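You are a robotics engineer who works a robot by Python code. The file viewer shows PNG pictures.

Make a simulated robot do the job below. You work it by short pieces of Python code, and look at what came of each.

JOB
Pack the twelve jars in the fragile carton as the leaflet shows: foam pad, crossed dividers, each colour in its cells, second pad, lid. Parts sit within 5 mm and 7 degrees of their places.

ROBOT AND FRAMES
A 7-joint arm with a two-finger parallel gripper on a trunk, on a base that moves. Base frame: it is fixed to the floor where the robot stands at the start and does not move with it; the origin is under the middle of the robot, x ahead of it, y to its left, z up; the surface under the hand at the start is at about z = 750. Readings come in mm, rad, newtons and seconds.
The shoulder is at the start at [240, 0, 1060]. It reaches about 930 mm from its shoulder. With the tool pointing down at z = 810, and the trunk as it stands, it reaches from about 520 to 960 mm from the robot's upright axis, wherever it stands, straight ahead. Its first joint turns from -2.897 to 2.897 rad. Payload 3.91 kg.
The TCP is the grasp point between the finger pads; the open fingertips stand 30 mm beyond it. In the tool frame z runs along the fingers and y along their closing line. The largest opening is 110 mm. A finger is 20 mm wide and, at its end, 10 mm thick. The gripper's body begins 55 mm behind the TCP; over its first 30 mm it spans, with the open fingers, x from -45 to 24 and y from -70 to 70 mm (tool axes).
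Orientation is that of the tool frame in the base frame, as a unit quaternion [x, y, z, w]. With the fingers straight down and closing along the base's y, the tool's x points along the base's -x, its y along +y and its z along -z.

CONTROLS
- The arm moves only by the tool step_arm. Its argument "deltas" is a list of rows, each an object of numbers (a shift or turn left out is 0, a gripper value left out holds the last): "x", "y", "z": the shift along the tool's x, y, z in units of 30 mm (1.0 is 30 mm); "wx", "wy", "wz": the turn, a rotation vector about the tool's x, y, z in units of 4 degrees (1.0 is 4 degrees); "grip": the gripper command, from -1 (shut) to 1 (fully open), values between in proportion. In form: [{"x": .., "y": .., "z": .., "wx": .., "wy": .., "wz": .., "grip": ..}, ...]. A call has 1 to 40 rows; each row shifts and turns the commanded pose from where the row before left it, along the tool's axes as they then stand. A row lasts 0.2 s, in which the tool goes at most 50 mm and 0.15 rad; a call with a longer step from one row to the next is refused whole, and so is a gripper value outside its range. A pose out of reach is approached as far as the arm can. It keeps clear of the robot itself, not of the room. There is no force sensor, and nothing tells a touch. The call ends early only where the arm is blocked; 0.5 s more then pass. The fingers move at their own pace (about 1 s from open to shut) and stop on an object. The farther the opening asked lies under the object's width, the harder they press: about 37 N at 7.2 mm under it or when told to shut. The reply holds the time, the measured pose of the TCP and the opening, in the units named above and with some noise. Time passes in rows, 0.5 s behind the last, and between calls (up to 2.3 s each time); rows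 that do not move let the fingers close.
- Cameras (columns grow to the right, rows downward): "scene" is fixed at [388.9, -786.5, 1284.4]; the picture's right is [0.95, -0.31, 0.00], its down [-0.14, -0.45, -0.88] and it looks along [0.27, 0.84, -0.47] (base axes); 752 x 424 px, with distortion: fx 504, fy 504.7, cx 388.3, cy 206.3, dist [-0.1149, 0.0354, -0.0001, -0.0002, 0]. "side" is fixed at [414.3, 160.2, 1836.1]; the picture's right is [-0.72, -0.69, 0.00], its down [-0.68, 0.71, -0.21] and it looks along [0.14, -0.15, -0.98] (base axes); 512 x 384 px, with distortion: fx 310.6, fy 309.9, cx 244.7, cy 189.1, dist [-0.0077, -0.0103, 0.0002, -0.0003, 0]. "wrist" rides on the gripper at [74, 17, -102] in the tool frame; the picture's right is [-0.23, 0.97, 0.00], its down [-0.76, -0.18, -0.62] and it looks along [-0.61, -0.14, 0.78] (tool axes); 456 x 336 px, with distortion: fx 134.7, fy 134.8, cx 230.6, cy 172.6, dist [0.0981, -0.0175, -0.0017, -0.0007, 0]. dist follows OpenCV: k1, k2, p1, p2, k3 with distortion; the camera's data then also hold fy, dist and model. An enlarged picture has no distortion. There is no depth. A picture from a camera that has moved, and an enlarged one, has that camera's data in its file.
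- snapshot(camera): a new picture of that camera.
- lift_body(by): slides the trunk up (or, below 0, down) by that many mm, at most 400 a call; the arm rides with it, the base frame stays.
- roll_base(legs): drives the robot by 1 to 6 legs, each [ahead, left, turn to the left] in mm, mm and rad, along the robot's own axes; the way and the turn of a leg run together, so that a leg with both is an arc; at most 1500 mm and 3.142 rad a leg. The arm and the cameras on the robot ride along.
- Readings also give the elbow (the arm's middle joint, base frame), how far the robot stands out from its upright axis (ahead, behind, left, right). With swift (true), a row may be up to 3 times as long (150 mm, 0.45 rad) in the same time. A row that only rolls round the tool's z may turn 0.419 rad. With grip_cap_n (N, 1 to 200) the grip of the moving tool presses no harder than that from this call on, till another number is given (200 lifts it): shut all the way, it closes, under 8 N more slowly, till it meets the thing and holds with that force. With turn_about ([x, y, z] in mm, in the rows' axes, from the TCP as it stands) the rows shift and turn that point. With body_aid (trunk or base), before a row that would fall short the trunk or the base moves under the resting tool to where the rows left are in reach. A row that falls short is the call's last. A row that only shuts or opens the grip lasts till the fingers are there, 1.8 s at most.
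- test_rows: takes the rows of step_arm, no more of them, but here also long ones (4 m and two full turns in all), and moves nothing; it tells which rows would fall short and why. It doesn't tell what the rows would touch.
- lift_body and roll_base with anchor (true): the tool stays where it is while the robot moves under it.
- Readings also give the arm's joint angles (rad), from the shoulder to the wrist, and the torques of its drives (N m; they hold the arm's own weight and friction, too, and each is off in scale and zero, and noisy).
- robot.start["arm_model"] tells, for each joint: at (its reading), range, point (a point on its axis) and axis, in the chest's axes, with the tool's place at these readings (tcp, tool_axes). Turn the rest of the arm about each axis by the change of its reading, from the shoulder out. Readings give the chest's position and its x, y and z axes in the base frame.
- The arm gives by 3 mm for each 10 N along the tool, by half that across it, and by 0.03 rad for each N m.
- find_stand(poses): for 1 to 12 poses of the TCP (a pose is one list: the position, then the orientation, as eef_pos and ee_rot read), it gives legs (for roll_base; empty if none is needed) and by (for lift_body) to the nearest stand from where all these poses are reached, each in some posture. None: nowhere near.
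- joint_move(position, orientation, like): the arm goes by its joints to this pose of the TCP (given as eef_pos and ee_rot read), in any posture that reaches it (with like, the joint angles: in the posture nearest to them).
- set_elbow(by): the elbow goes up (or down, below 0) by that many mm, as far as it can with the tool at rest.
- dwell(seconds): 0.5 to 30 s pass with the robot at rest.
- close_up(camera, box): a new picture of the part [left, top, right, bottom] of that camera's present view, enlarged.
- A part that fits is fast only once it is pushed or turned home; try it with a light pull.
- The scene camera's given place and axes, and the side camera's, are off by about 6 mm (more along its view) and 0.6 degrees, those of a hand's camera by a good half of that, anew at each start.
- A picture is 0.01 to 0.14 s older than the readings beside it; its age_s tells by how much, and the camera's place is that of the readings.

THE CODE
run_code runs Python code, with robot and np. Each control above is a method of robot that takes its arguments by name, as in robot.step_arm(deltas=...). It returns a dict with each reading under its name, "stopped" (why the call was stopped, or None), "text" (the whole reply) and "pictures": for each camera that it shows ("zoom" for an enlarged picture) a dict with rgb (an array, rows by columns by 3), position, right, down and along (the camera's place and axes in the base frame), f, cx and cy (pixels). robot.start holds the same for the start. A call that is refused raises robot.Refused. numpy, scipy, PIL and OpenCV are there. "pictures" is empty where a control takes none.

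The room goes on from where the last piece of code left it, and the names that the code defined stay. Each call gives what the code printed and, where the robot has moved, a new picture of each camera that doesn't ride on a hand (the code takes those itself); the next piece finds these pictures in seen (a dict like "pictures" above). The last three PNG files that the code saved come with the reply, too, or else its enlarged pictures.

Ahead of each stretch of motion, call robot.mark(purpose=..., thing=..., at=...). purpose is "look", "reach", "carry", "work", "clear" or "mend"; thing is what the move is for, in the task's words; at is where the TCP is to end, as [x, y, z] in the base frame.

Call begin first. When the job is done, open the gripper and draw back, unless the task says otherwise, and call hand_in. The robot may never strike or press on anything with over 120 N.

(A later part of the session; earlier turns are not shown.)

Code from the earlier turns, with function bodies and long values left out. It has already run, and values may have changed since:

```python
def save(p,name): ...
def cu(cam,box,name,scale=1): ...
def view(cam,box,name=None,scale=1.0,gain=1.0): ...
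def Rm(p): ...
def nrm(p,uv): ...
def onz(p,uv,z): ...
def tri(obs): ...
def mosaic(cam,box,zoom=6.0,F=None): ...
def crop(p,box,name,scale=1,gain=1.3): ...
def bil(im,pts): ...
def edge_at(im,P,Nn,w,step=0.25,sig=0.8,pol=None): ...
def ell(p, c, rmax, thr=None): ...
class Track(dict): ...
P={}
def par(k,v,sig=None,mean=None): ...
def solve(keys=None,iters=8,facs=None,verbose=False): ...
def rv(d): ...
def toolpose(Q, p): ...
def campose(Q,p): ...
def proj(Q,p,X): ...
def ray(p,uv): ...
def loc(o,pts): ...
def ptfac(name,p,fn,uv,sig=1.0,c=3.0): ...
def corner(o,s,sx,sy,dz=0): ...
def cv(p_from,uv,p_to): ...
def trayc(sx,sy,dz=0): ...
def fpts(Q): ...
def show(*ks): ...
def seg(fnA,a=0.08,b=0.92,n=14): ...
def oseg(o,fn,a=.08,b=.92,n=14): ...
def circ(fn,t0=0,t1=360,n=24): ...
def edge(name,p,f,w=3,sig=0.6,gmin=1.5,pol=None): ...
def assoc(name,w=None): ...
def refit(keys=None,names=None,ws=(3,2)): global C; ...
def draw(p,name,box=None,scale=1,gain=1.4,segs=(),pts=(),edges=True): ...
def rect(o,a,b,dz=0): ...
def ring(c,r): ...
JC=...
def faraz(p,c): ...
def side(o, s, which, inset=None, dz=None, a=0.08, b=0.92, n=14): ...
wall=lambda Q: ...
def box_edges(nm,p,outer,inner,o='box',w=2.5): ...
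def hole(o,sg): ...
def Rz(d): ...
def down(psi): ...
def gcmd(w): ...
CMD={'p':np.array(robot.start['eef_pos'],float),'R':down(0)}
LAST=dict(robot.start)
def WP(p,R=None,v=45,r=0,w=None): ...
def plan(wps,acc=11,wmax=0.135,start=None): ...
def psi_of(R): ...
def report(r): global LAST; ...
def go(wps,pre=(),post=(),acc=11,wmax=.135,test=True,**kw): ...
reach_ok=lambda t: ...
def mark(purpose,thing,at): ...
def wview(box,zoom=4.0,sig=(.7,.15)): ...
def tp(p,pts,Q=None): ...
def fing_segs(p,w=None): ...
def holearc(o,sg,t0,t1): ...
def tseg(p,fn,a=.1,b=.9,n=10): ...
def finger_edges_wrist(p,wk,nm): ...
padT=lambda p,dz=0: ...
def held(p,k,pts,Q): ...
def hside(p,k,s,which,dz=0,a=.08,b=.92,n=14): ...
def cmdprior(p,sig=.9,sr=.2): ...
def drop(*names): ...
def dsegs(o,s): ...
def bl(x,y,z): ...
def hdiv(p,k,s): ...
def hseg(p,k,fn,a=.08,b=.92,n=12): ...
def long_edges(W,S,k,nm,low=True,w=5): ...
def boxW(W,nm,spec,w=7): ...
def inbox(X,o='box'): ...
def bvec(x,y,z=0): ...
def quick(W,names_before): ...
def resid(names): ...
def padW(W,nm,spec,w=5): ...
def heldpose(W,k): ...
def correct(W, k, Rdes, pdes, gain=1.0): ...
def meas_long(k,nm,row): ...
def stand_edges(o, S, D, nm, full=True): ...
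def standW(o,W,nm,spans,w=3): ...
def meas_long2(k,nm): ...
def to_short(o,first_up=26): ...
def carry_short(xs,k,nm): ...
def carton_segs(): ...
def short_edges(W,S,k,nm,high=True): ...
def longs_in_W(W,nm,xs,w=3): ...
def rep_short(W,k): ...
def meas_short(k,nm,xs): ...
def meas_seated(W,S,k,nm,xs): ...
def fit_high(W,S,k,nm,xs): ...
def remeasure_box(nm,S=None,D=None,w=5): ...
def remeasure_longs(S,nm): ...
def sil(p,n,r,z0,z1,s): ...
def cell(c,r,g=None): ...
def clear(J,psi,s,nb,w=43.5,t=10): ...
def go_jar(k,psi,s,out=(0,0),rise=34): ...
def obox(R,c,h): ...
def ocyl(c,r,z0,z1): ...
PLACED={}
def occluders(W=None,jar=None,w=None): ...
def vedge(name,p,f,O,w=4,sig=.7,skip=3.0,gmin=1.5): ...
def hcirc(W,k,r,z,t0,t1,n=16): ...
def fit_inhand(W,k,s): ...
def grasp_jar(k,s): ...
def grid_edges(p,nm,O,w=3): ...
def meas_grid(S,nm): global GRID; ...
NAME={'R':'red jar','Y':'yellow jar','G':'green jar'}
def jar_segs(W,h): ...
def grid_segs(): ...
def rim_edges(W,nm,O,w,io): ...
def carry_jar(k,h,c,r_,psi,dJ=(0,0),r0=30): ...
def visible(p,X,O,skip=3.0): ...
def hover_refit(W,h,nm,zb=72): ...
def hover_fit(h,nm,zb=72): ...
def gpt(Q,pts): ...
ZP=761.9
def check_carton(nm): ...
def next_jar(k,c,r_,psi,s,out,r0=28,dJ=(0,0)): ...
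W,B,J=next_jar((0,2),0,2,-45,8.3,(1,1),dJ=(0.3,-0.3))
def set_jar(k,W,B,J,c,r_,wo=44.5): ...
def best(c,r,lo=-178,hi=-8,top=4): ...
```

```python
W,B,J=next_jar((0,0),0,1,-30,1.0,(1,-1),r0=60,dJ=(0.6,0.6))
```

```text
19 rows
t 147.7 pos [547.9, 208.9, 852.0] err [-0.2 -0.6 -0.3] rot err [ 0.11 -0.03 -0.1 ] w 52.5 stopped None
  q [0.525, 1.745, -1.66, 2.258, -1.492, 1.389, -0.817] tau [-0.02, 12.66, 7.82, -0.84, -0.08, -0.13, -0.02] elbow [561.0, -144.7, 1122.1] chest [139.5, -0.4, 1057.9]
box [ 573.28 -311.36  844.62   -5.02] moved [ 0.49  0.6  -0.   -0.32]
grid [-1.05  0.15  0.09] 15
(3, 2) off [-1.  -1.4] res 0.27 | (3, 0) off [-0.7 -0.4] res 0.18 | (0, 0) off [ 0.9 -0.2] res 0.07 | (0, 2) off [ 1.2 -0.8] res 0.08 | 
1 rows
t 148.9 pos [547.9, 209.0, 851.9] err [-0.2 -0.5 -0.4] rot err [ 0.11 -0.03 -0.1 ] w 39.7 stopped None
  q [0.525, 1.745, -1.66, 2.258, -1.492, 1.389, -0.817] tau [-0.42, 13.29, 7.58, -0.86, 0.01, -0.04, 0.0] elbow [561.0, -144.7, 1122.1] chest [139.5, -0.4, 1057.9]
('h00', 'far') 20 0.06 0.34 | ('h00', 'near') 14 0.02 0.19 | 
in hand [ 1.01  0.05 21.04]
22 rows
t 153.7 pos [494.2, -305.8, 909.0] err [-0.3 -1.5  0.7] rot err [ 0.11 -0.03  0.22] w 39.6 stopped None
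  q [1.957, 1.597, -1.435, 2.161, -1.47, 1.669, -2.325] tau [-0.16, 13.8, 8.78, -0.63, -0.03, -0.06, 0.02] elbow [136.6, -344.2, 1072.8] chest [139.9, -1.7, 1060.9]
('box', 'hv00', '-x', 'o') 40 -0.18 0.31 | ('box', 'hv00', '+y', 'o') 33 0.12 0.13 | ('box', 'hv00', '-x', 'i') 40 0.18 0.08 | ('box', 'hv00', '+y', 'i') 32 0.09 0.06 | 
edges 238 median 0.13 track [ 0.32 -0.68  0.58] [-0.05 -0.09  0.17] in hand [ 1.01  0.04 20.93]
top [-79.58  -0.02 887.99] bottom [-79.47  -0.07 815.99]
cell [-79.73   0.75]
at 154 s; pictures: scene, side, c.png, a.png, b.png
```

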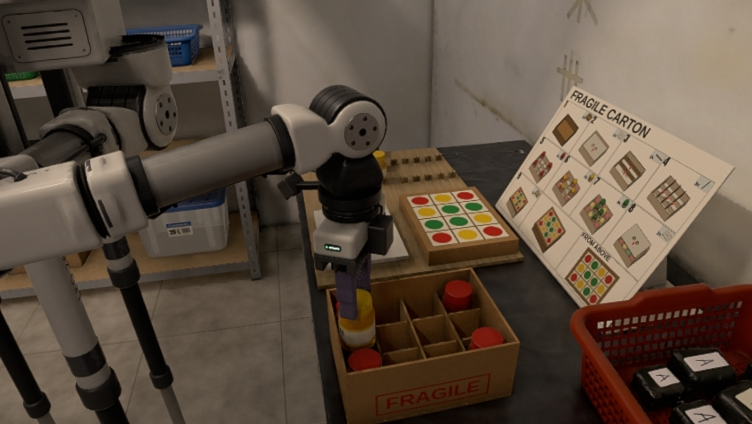

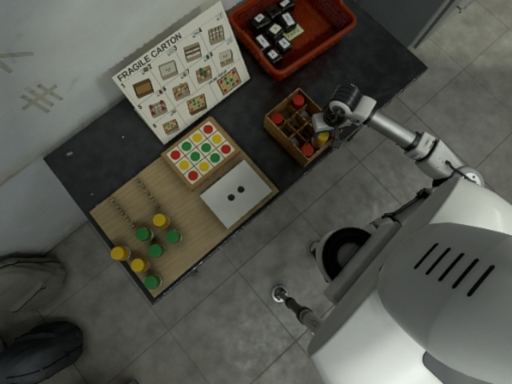

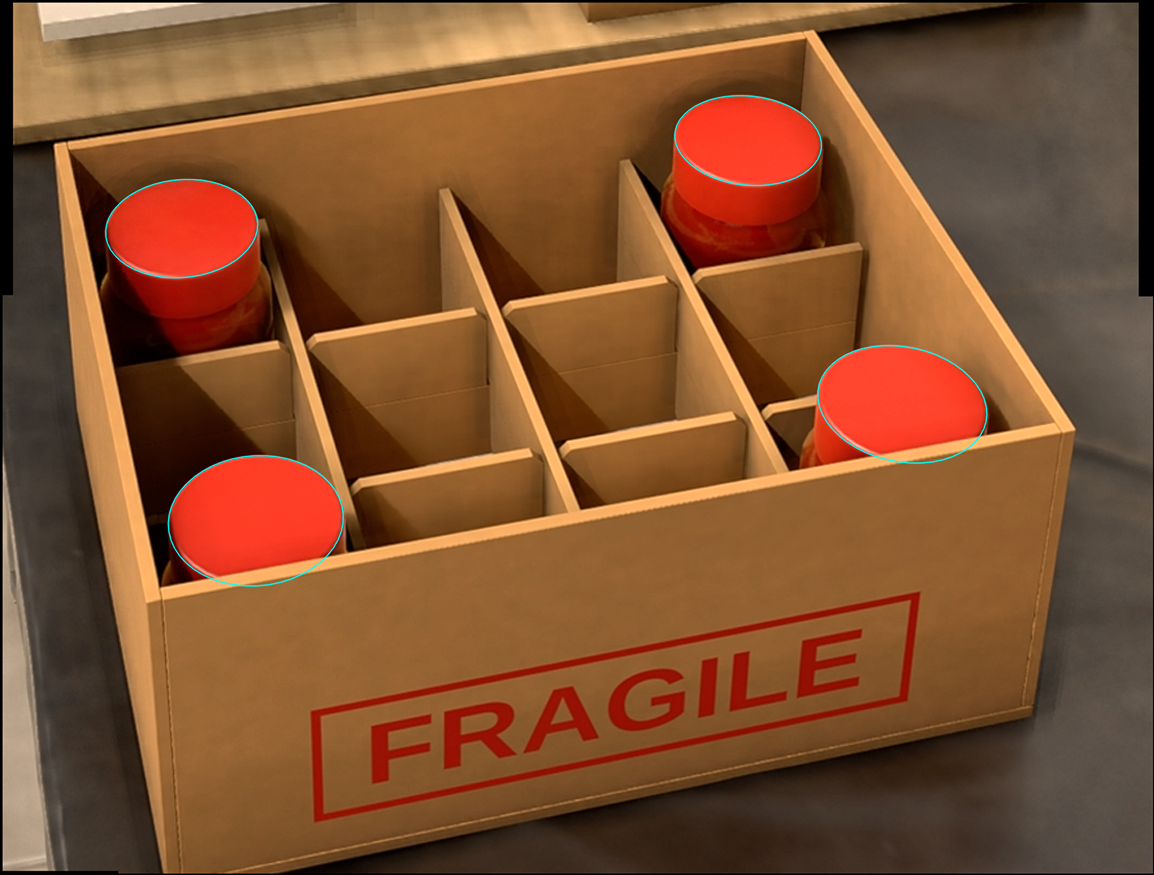

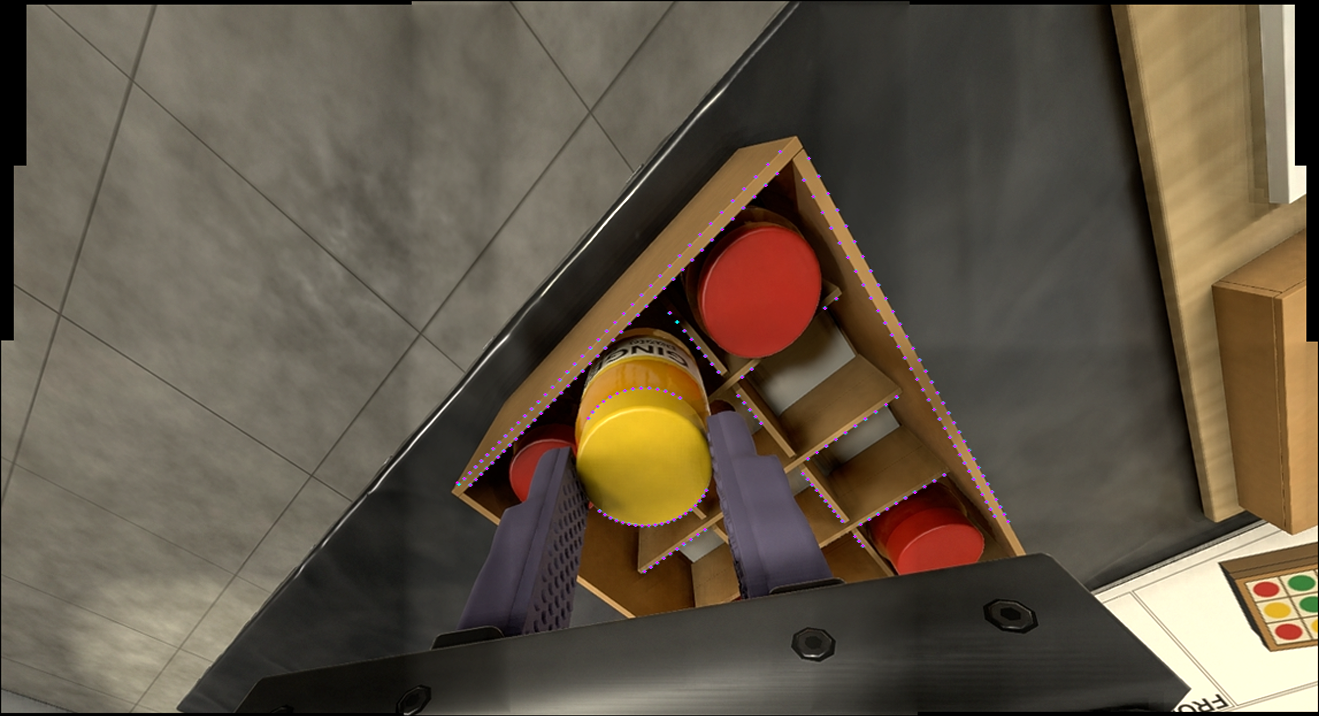

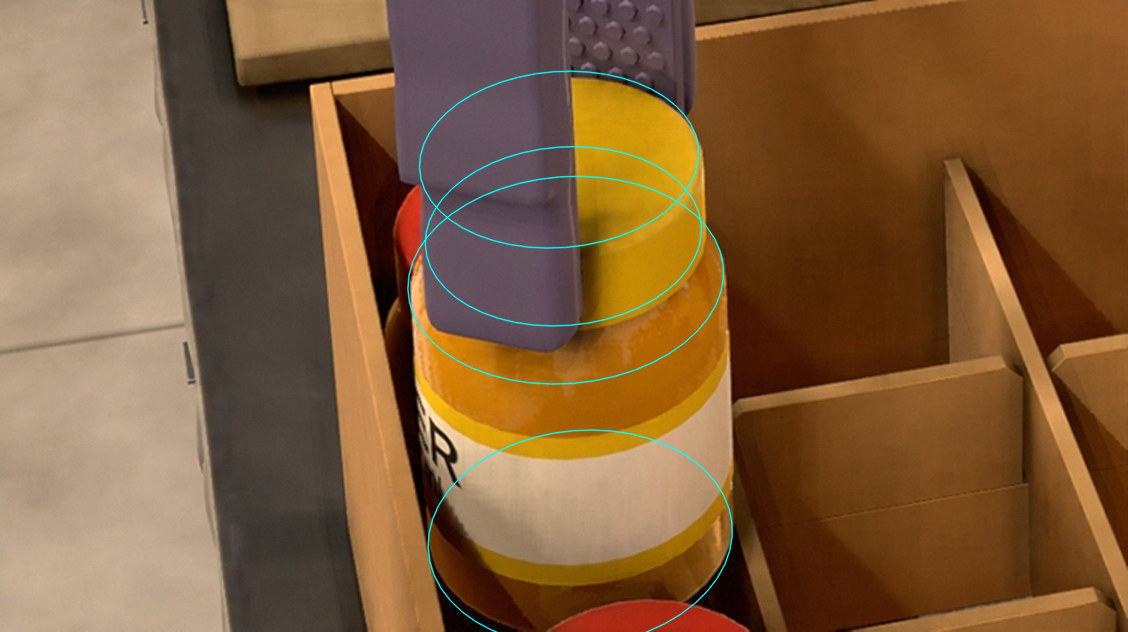

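```python
set_jar((0,0),W,B,J+[0.1,-0.2],0,1,wo=43.0)
```

```text
corr [-0.07  0.46  0.  ]
9 rows
t 156.2 pos [494.0, -304.9, 854.4] err [-0.4 -1.   0. ] rot err [-0.25 -0.04 -0.14] w 46.3 stopped None
  q [1.962, 1.538, -1.559, 2.178, -1.593, 1.6, -2.313] tau [-0.04, 13.5, 8.37, 0.4, -0.09, -0.12, -0.03] elbow [138.0, -347.2, 1048.4] chest [139.8, -1.6, 1060.9]
at 156 s; pictures: scene, side, a.png, b.png
```

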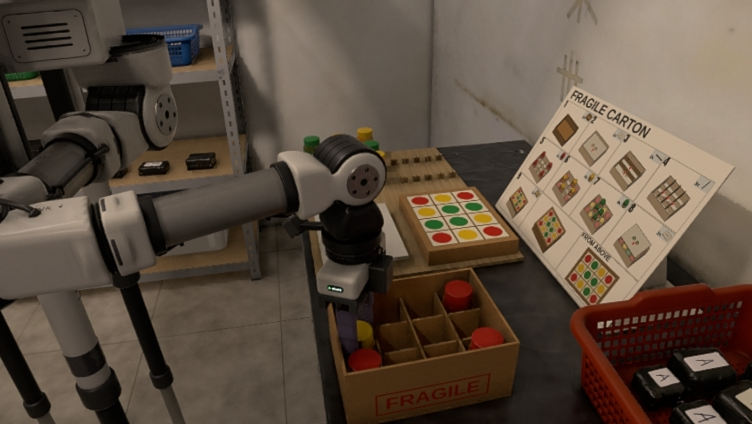

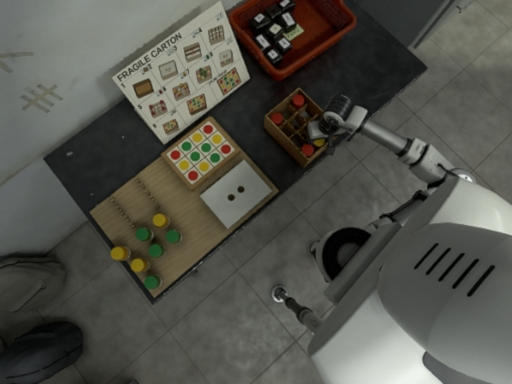

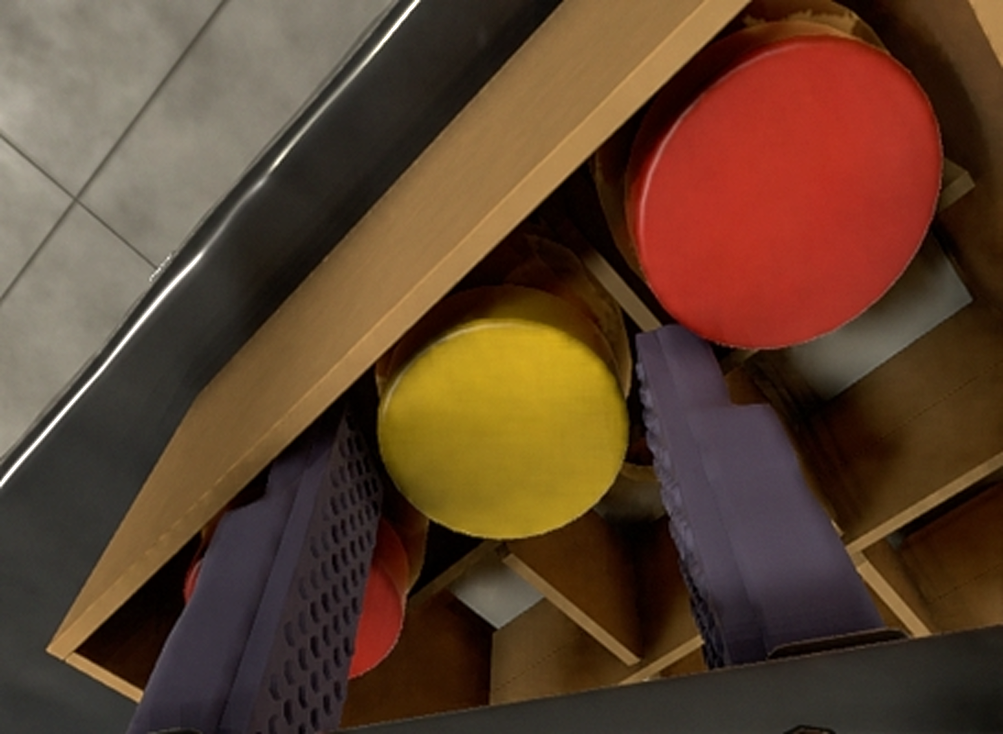

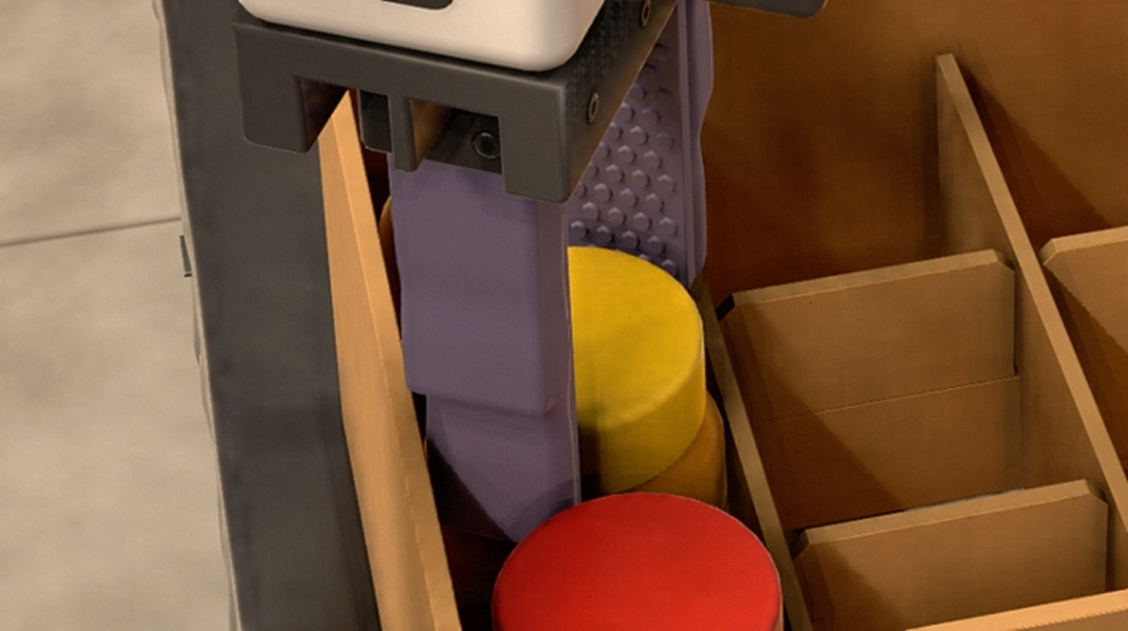

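```python
W,B,J=next_jar((2,1),3,1,-146,3.0,(0.7,0),r0=45,dJ=(-0.3,0.5))
```

```text
24 rows
t 161.5 pos [691.1, 263.6, 852.0] err [-0.1 -0.3 -0.3] rot err [-0.05 -0.25  0.21] w 53.6 stopped None
  q [0.305, 1.808, -1.787, 1.726, -1.367, 1.328, 0.86] tau [-0.61, 16.45, 8.46, -1.99, -0.15, -0.14, 0.07] elbow [589.3, -72.0, 1141.4] chest [139.8, -1.6, 1060.9]
box [ 573.1  -311.43  844.62   -4.99] moved [-0.19 -0.07 -0.    0.03]
grid [-1.05  0.15  0.1 ] 14
(3, 2) off [-1.  -1.4] res 0.28 | (3, 0) off [-0.8 -0.4] res 0.23 | (0, 0) off [ 0.9 -0.2] res 0.1 | (0, 2) off [ 1.2 -0.8] res 0.08 | (0, 1) off [0.7 0.4] res 0.14 | 
1 rows
t 162.8 pos [691.1, 263.6, 851.9] err [-0.1 -0.3 -0.4] rot err [-0.08 -0.14  0.21] w 39.4 stopped None
  q [0.305, 1.808, -1.787, 1.724, -1.367, 1.328, 0.86] tau [-0.25, 16.74, 8.65, -1.76, -0.03, -0.08, -0.03] elbow [589.3, -72.0, 1141.4] chest [139.8, -1.6, 1060.9]
('h21', 'far') 20 0.14 0.58 | ('h21', 'near') 14 0.01 0.25 | 
in hand [ 3.93  0.08 21.37]
23 rows
t 167.8 pos [650.4, -318.9, 909.6] err [2.3 0.8 0.9] rot err [-0.03  0.11  0.18] w 39.3 stopped None
  q [1.531, 1.7, -1.548, 1.724, -1.44, 1.574, -0.312] tau [0.26, 16.67, 9.41, -0.79, -0.1, -0.12, 0.05] elbow [291.5, -353.6, 1109.2] chest [140.0, -1.6, 1061.3]
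('box', 'hv21', '+x', 'o') 39 -0.28 0.28 | ('box', 'hv21', '+y', 'o') 36 0.01 0.22 | ('box', 'hv21', '-y', 'o') 6 0.25 0.05 | ('box', 'hv21', '+x', 'i') 40 0.14 0.15 | ('box', 'hv21', '+y', 'i') 35 0.09 0.08 | ('box', 'hv21', '-y', 'i') 6 0.22 0.01 | 
edges 239 median 0.14 track [ 1.57  0.37 -0.61] [0.   0.29 0.09] in hand [ 4.01  0.07 21.4 ]
top [ 80.21   1.01 886.64] bottom [ 79.84   0.98 814.65]
cell [78.98  0.65]
at 168 s; pictures: scene, side, c.png, a.png, b.png
```

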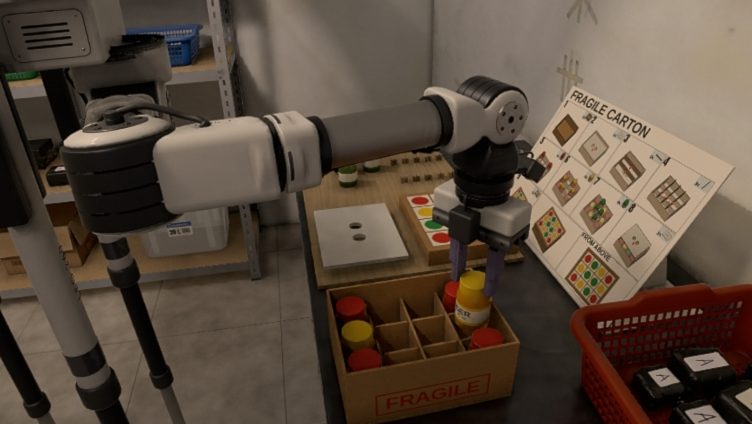

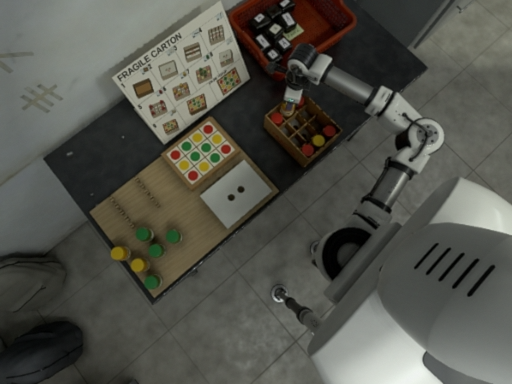

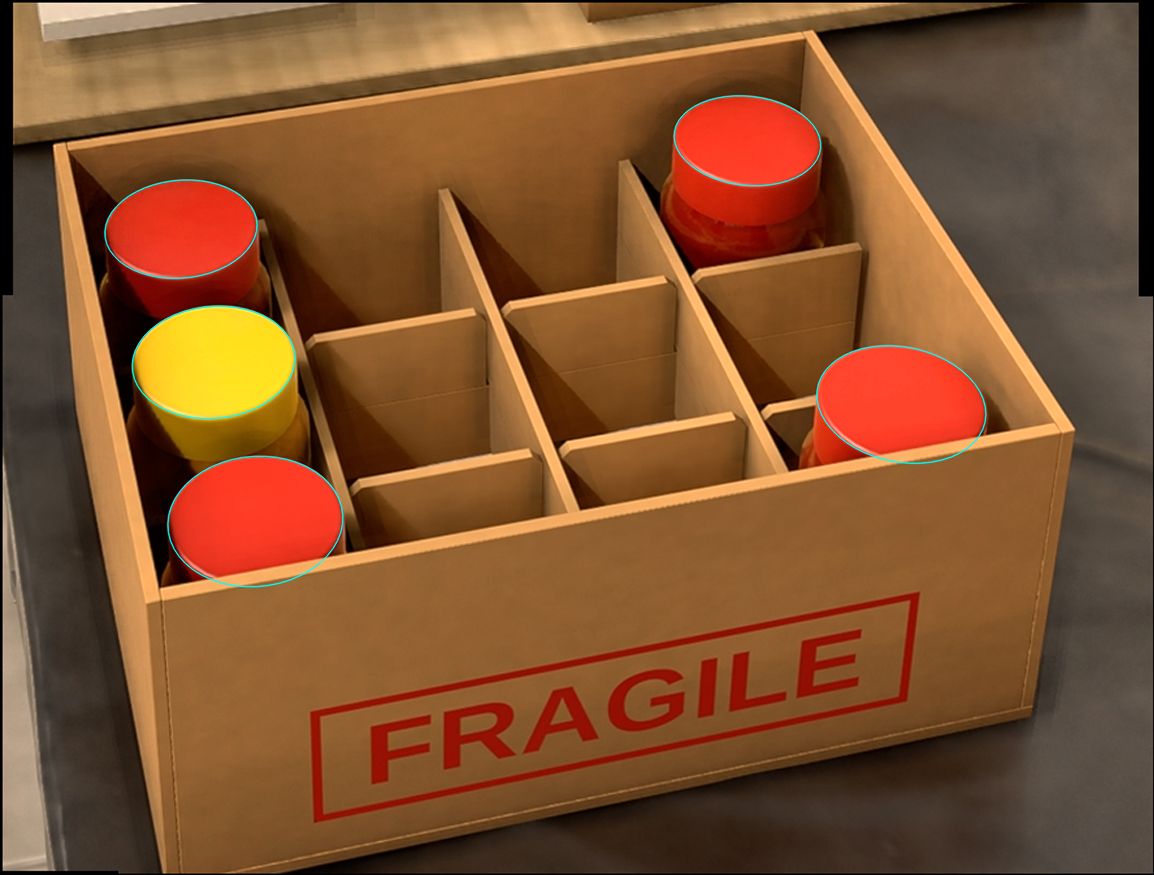

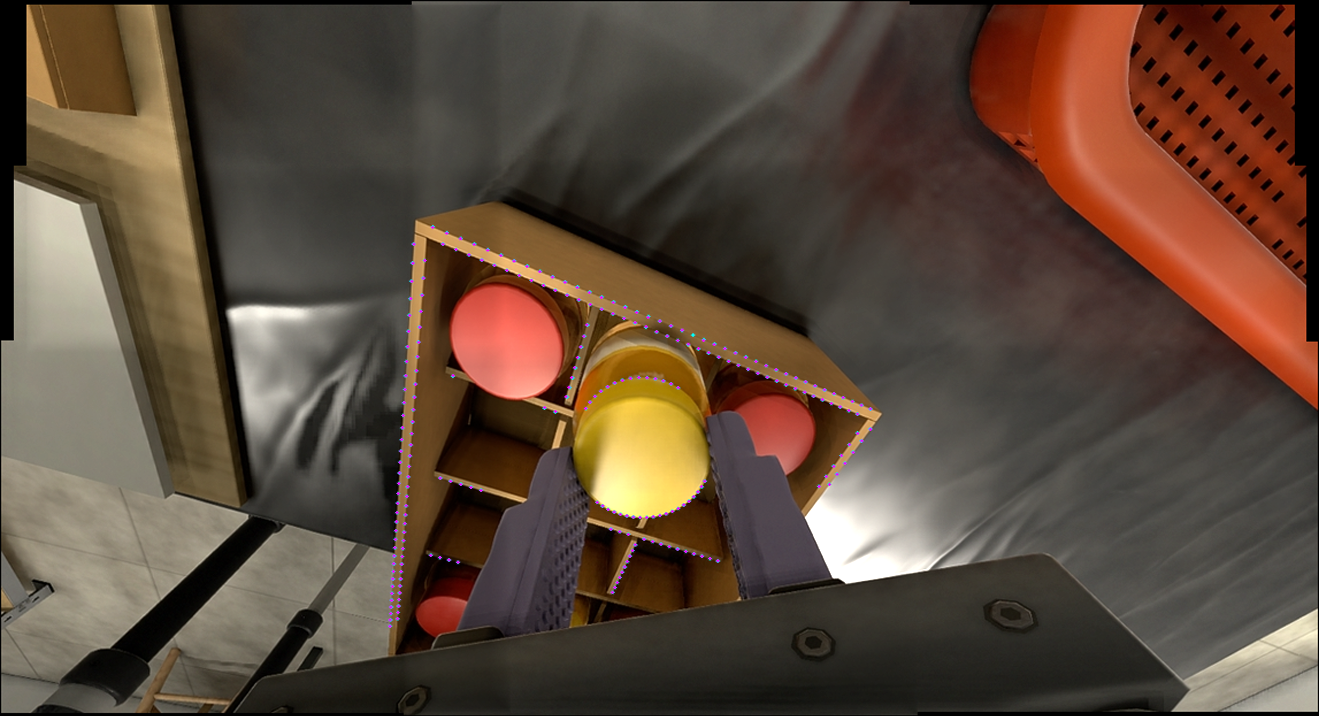

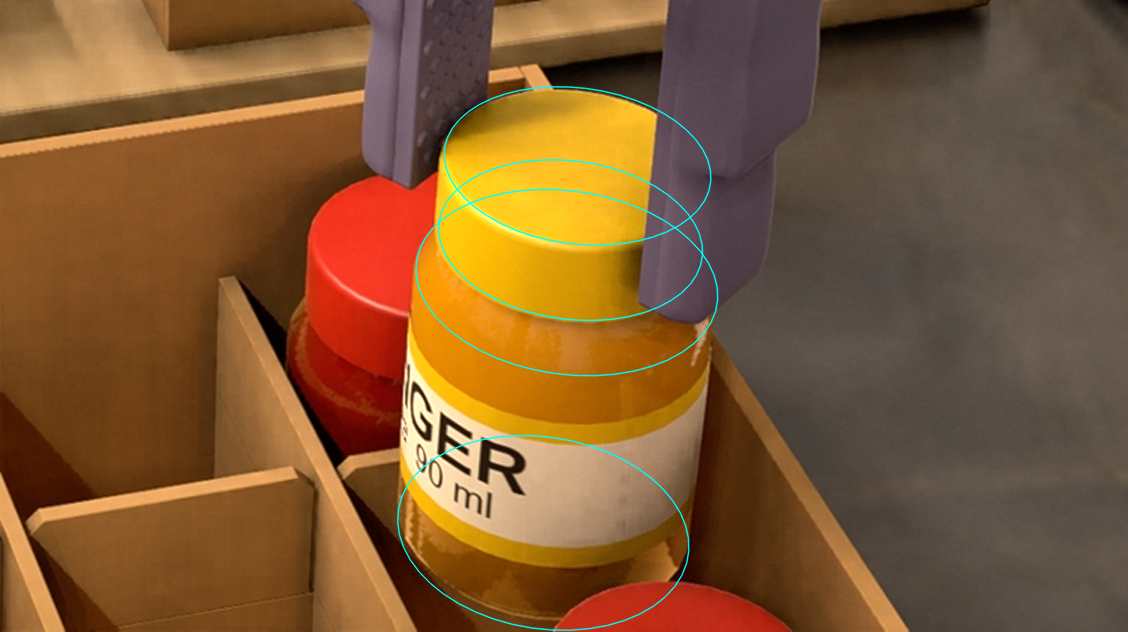

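```python
def bestJ(c,r_,psi,s,m=1.0):
    nb=list(PLACED.values()); J0=cell(c,r_)
    o=max((min(clear(J0+[dx,dy],psi,s,nb,46.3,10.5),2.5)-0.25*np.hypot(dx,dy),dx,dy) for dx in np.linspace(-m,m,9) for dy in np.linspace(-m,m,9))
    print('dJ',o[1:],'clear',round(clear(J0+o[1:],psi,s,nb,46.3,10.5),2)); return J0+o[1:]
set_jar((2,1),W,B,bestJ(3,1,-146,P['h21'][0]),3,1,wo=43.0)
best(2,2,top=2); best(1,0,top=2)
```

```text
dJ (np.float64(1.0), np.float64(1.0)) clear 1.04
corr [0.86 0.27 0.  ]
9 rows
t 170.3 pos [649.5, -318.8, 856.6] err [0.5 0.6 0.6] rot err [-0.03  0.11  0.18] w 48.3 stopped None
  q [1.525, 1.637, -1.627, 1.733, -1.513, 1.506, -0.305] tau [-0.26, 16.94, 9.08, -0.5, -0.06, -0.09, 0.0] elbow [287.6, -360.6, 1083.7] chest [139.8, -1.6, 1061.3]
(2, 2) psi -120 s 5.0 dJ (0, 0) clear 4.4
(2, 2) psi -68 s -3.0 dJ (-0.7, -0.7) clear 1.5
(1, 0) psi -120 s -5.0 dJ (0, 0) clear 4.4
(1, 0) psi -104 s -8.0 dJ (0.7, 0.7) clear 1.5
at 170 s; pictures: scene, side, a.png, b.png
```

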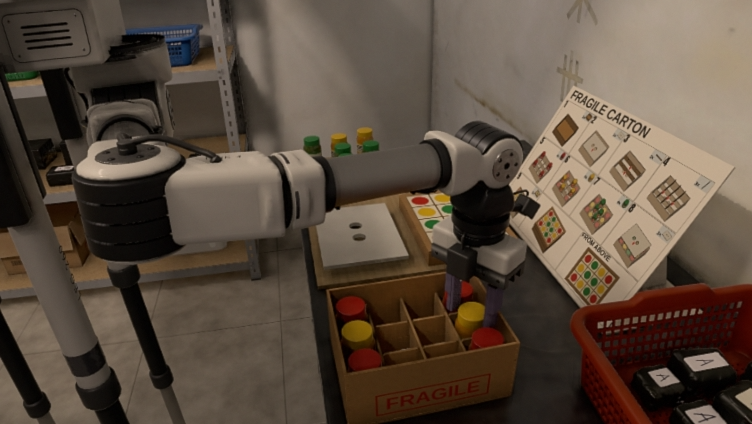

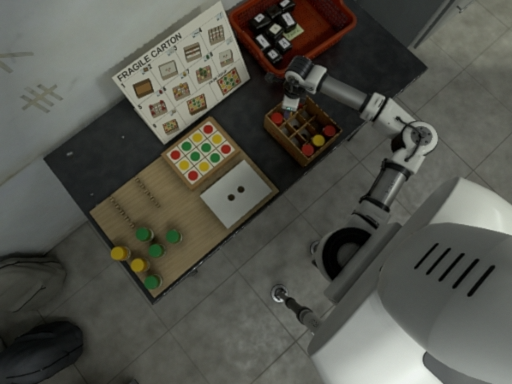

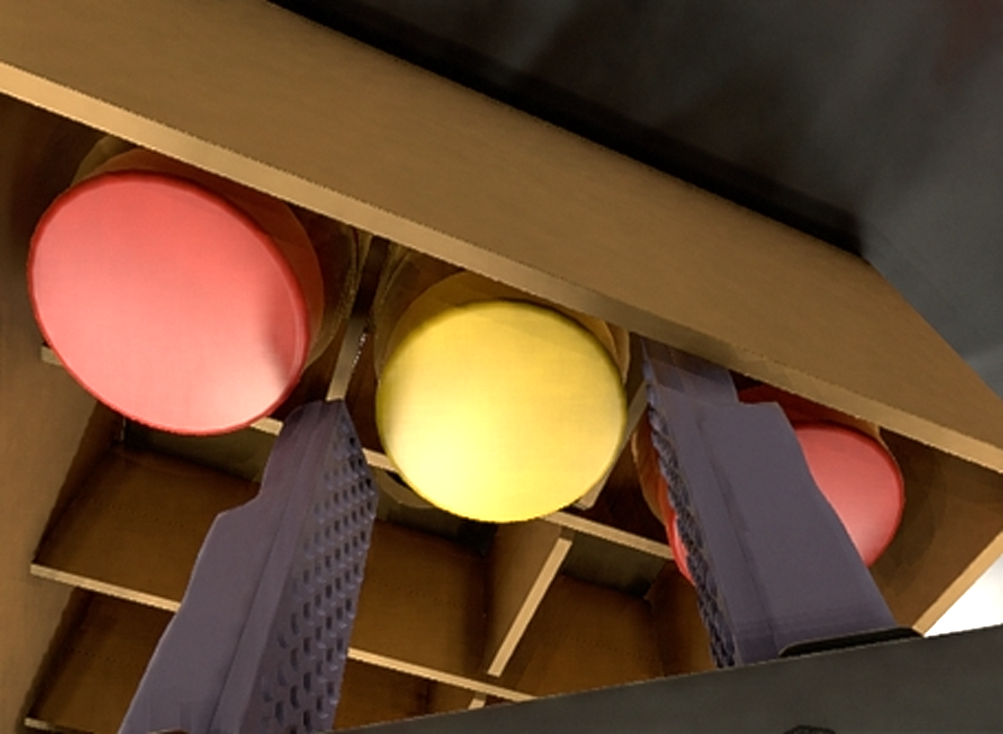

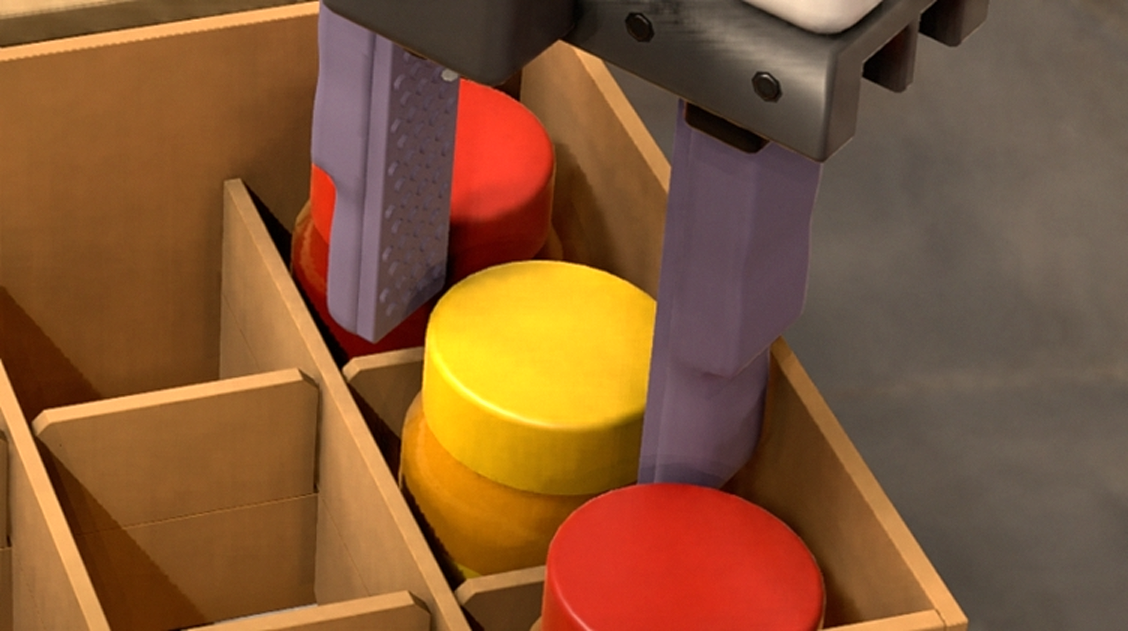

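```python
W,B,J=next_jar((2,3),2,2,-120,5.0,(-0.7,0),r0=28)
```

```text
25 rows
t 175.8 pos [711.5, 428.4, 852.8] err [1.5 1.1 0.5] rot err [-0.11  0.2  -0.14] w 53.1 stopped None
  q [-0.152, 1.662, -1.712, 1.183, -1.431, 1.48, 0.365] tau [0.37, 21.08, 8.12, -0.88, -0.1, -0.07, 0.06] elbow [586.6, 88.1, 1085.9] chest [139.2, -0.9, 1058.9]
box [ 573.36 -311.65  844.62   -5.08] moved [ 0.27 -0.22  0.   -0.09]
grid [-1.04  0.12  0.08] 13
(3, 2) off [-1.  -1.4] res 0.34 | (3, 0) off [-0.8 -0.3] res 0.38 | (0, 0) off [ 0.9 -0.2] res 0.11 | (0, 2) off [ 1.2 -0.8] res 0.09 | (0, 1) off [0.7 0.5] res 0.16 | (3, 1) off [0.2 0. ] res 0.22 | 
1 rows
t 176.9 pos [711.4, 428.1, 852.9] err [1.4 0.8 0.6] rot err [-0.11  0.2   0.02] w 39.5 stopped None
  q [-0.152, 1.663, -1.712, 1.185, -1.431, 1.478, 0.365] tau [-0.46, 20.96, 7.88, -1.32, -0.06, 0.02, 0.03] elbow [590.4, 89.1, 1086.2] chest [139.2, -1.0, 1058.9]
('h23', 'far') 20 0.11 0.55 | ('h23', 'near') 14 0.01 0.2 | 
in hand [ 4.58  0.03 20.67]
26 rows
t 182.5 pos [601.5, -265.1, 907.4] err [ 1.  -0.5 -0.6] rot err [0.05 0.15 0.11] w 39.3 stopped None
  q [1.635, 1.646, -1.484, 1.991, -1.466, 1.621, -0.597] tau [0.08, 14.96, 9.21, -0.52, -0.08, -0.14, 0.01] elbow [253.2, -359.5, 1092.2] chest [139.9, 0.0, 1060.1]
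('box', 'hv23', '+x', 'o') 40 -0.15 0.13 | ('box', 'hv23', '-x', 'o') 8 0.19 0.82 | ('box', 'hv23', '+y', 'o') 40 0.02 0.43 | ('box', 'hv23', '-y', 'o') 6 0.24 0.02 | ('box', 'hv23', '+x', 'i') 40 -0.15 0.06 | ('box', 'hv23', '-x', 'i') 7 -0.47 0.01 | ('box', 'hv23', '+y', 'i') 40 0.21 0.13 | ('box', 'hv23', '-y', 'i') 6 0.06 0.02 | 
edges 271 median 0.15 track [ 0.23 -0.96 -1.04] [-0.24  0.19 -0.04] in hand [ 4.64  0.02 20.68]
top [ 25.47  52.25 886.22] bottom [ 25.26  51.92 814.22]
cell [25.46 53.36]
at 183 s; pictures: scene, side, c.png, a.png, b.png
```

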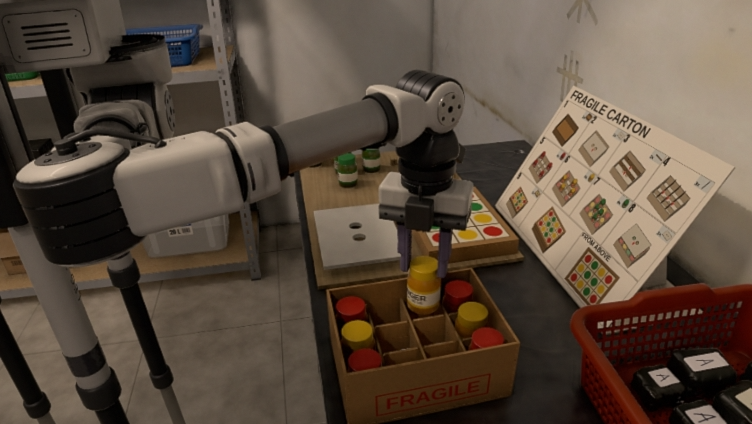

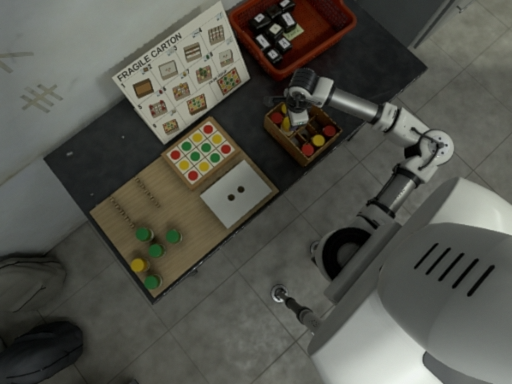

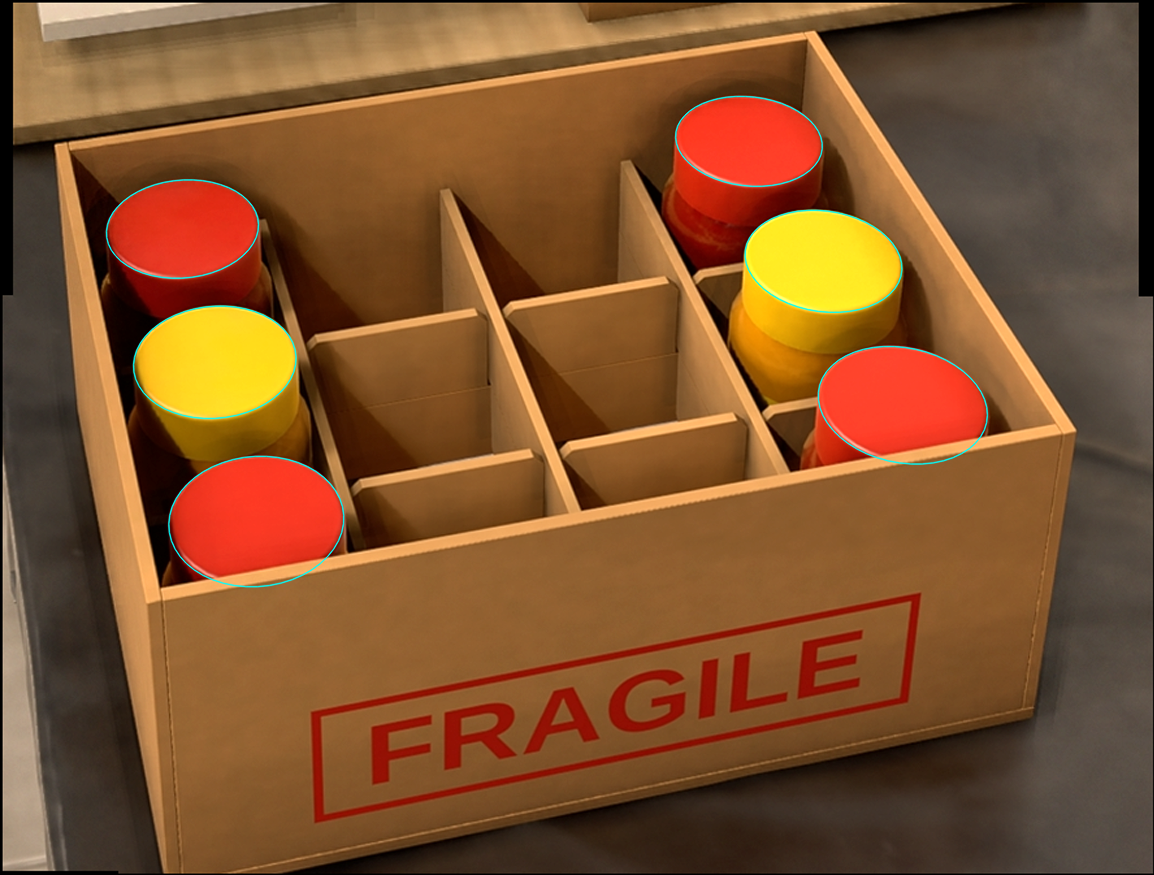

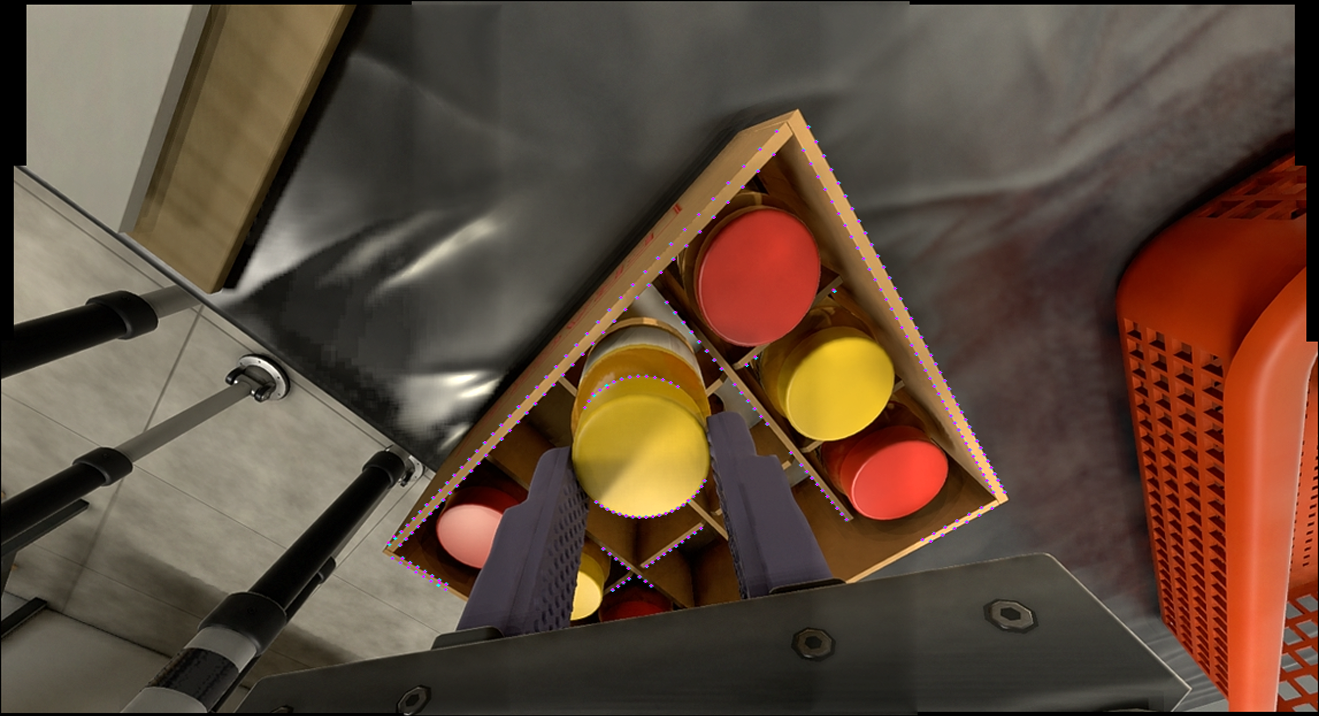

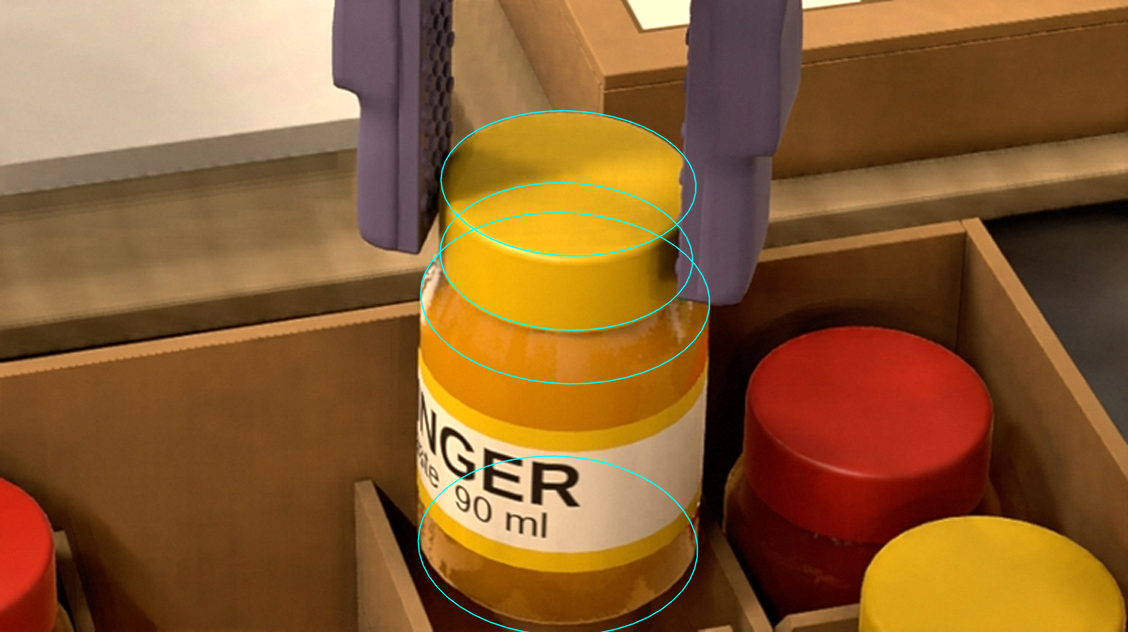

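```python
def set_jar(k,W,B,J,c,r_,wo=43.0,cap=5):
    R,t=toolpose(P,W); err=t-CMD['p']; exp=(np.array([0.2,-0.1,0])-err); exp[2]=0
    d=bvec(*(J-B[1,:2]))-0.3*exp; p0=CMD['p'].copy(); T=p0+d+[0,0,ZP+0.1-B[1,2]]
    print('corr',d.round(2)); mark('carry',NAME[JC[k]],T)
    go([WP(p0+0.7*d+[0,0,-4],v=6),WP(p0+d+[0,0,-20],v=13),WP(T+[0,0,11],v=15),WP(T,v=5.5)])
    assert abs(LAST['eef_pos'][2]-T[2])<3.5
    mark('clear',NAME[JC[k]],T); go([],post=[{'grip':gcmd(wo)}],grip_cap_n=cap)
    PLACED[c,r_]=J.copy()
    u=proj(P,dict(robot.start['pictures']['scene'],cam='scene'),bl(*J,830))[0]
    view('wrist',[150,80,310,200],'a.png',2.2,1.4); view('scene',[u[0]-62,min(u[1]-42,350),u[0]+62,min(u[1]+30,422)],'b.png',1.5,1.6)
set_jar((2,3),W,B,cell(2,2)+[0.8,-0.1],2,2)
```

```text
corr [1.12 0.99 0.  ]
7 rows
t 184.2 pos [601.6, -263.9, 854.5] err [-0.  -0.3 -1.2] rot err [-0.05  0.1   0.11] w 39.3 stopped None
  q [1.63, 1.587, -1.583, 2.002, -1.562, 1.553, -0.586] tau [-0.24, 14.91, 8.55, 0.23, -0.13, -0.11, 0.06] elbow [255.4, -359.2, 1063.9] chest [139.7, 0.1, 1060.2]
1 rows
t 185.1 pos [601.5, -263.9, 854.1] err [-0.1 -0.3 -1.6] rot err [-0.05  0.1   0.11] w 42.5 stopped None
  q [1.63, 1.587, -1.585, 2.002, -1.562, 1.553, -0.586] tau [-0.29, 15.23, 8.85, 0.04, 0.05, 0.01, -0.02] elbow [255.4, -359.2, 1063.9] chest [139.8, 0.1, 1060.1]
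at 185 s; pictures: scene, side, a.png, b.png
```

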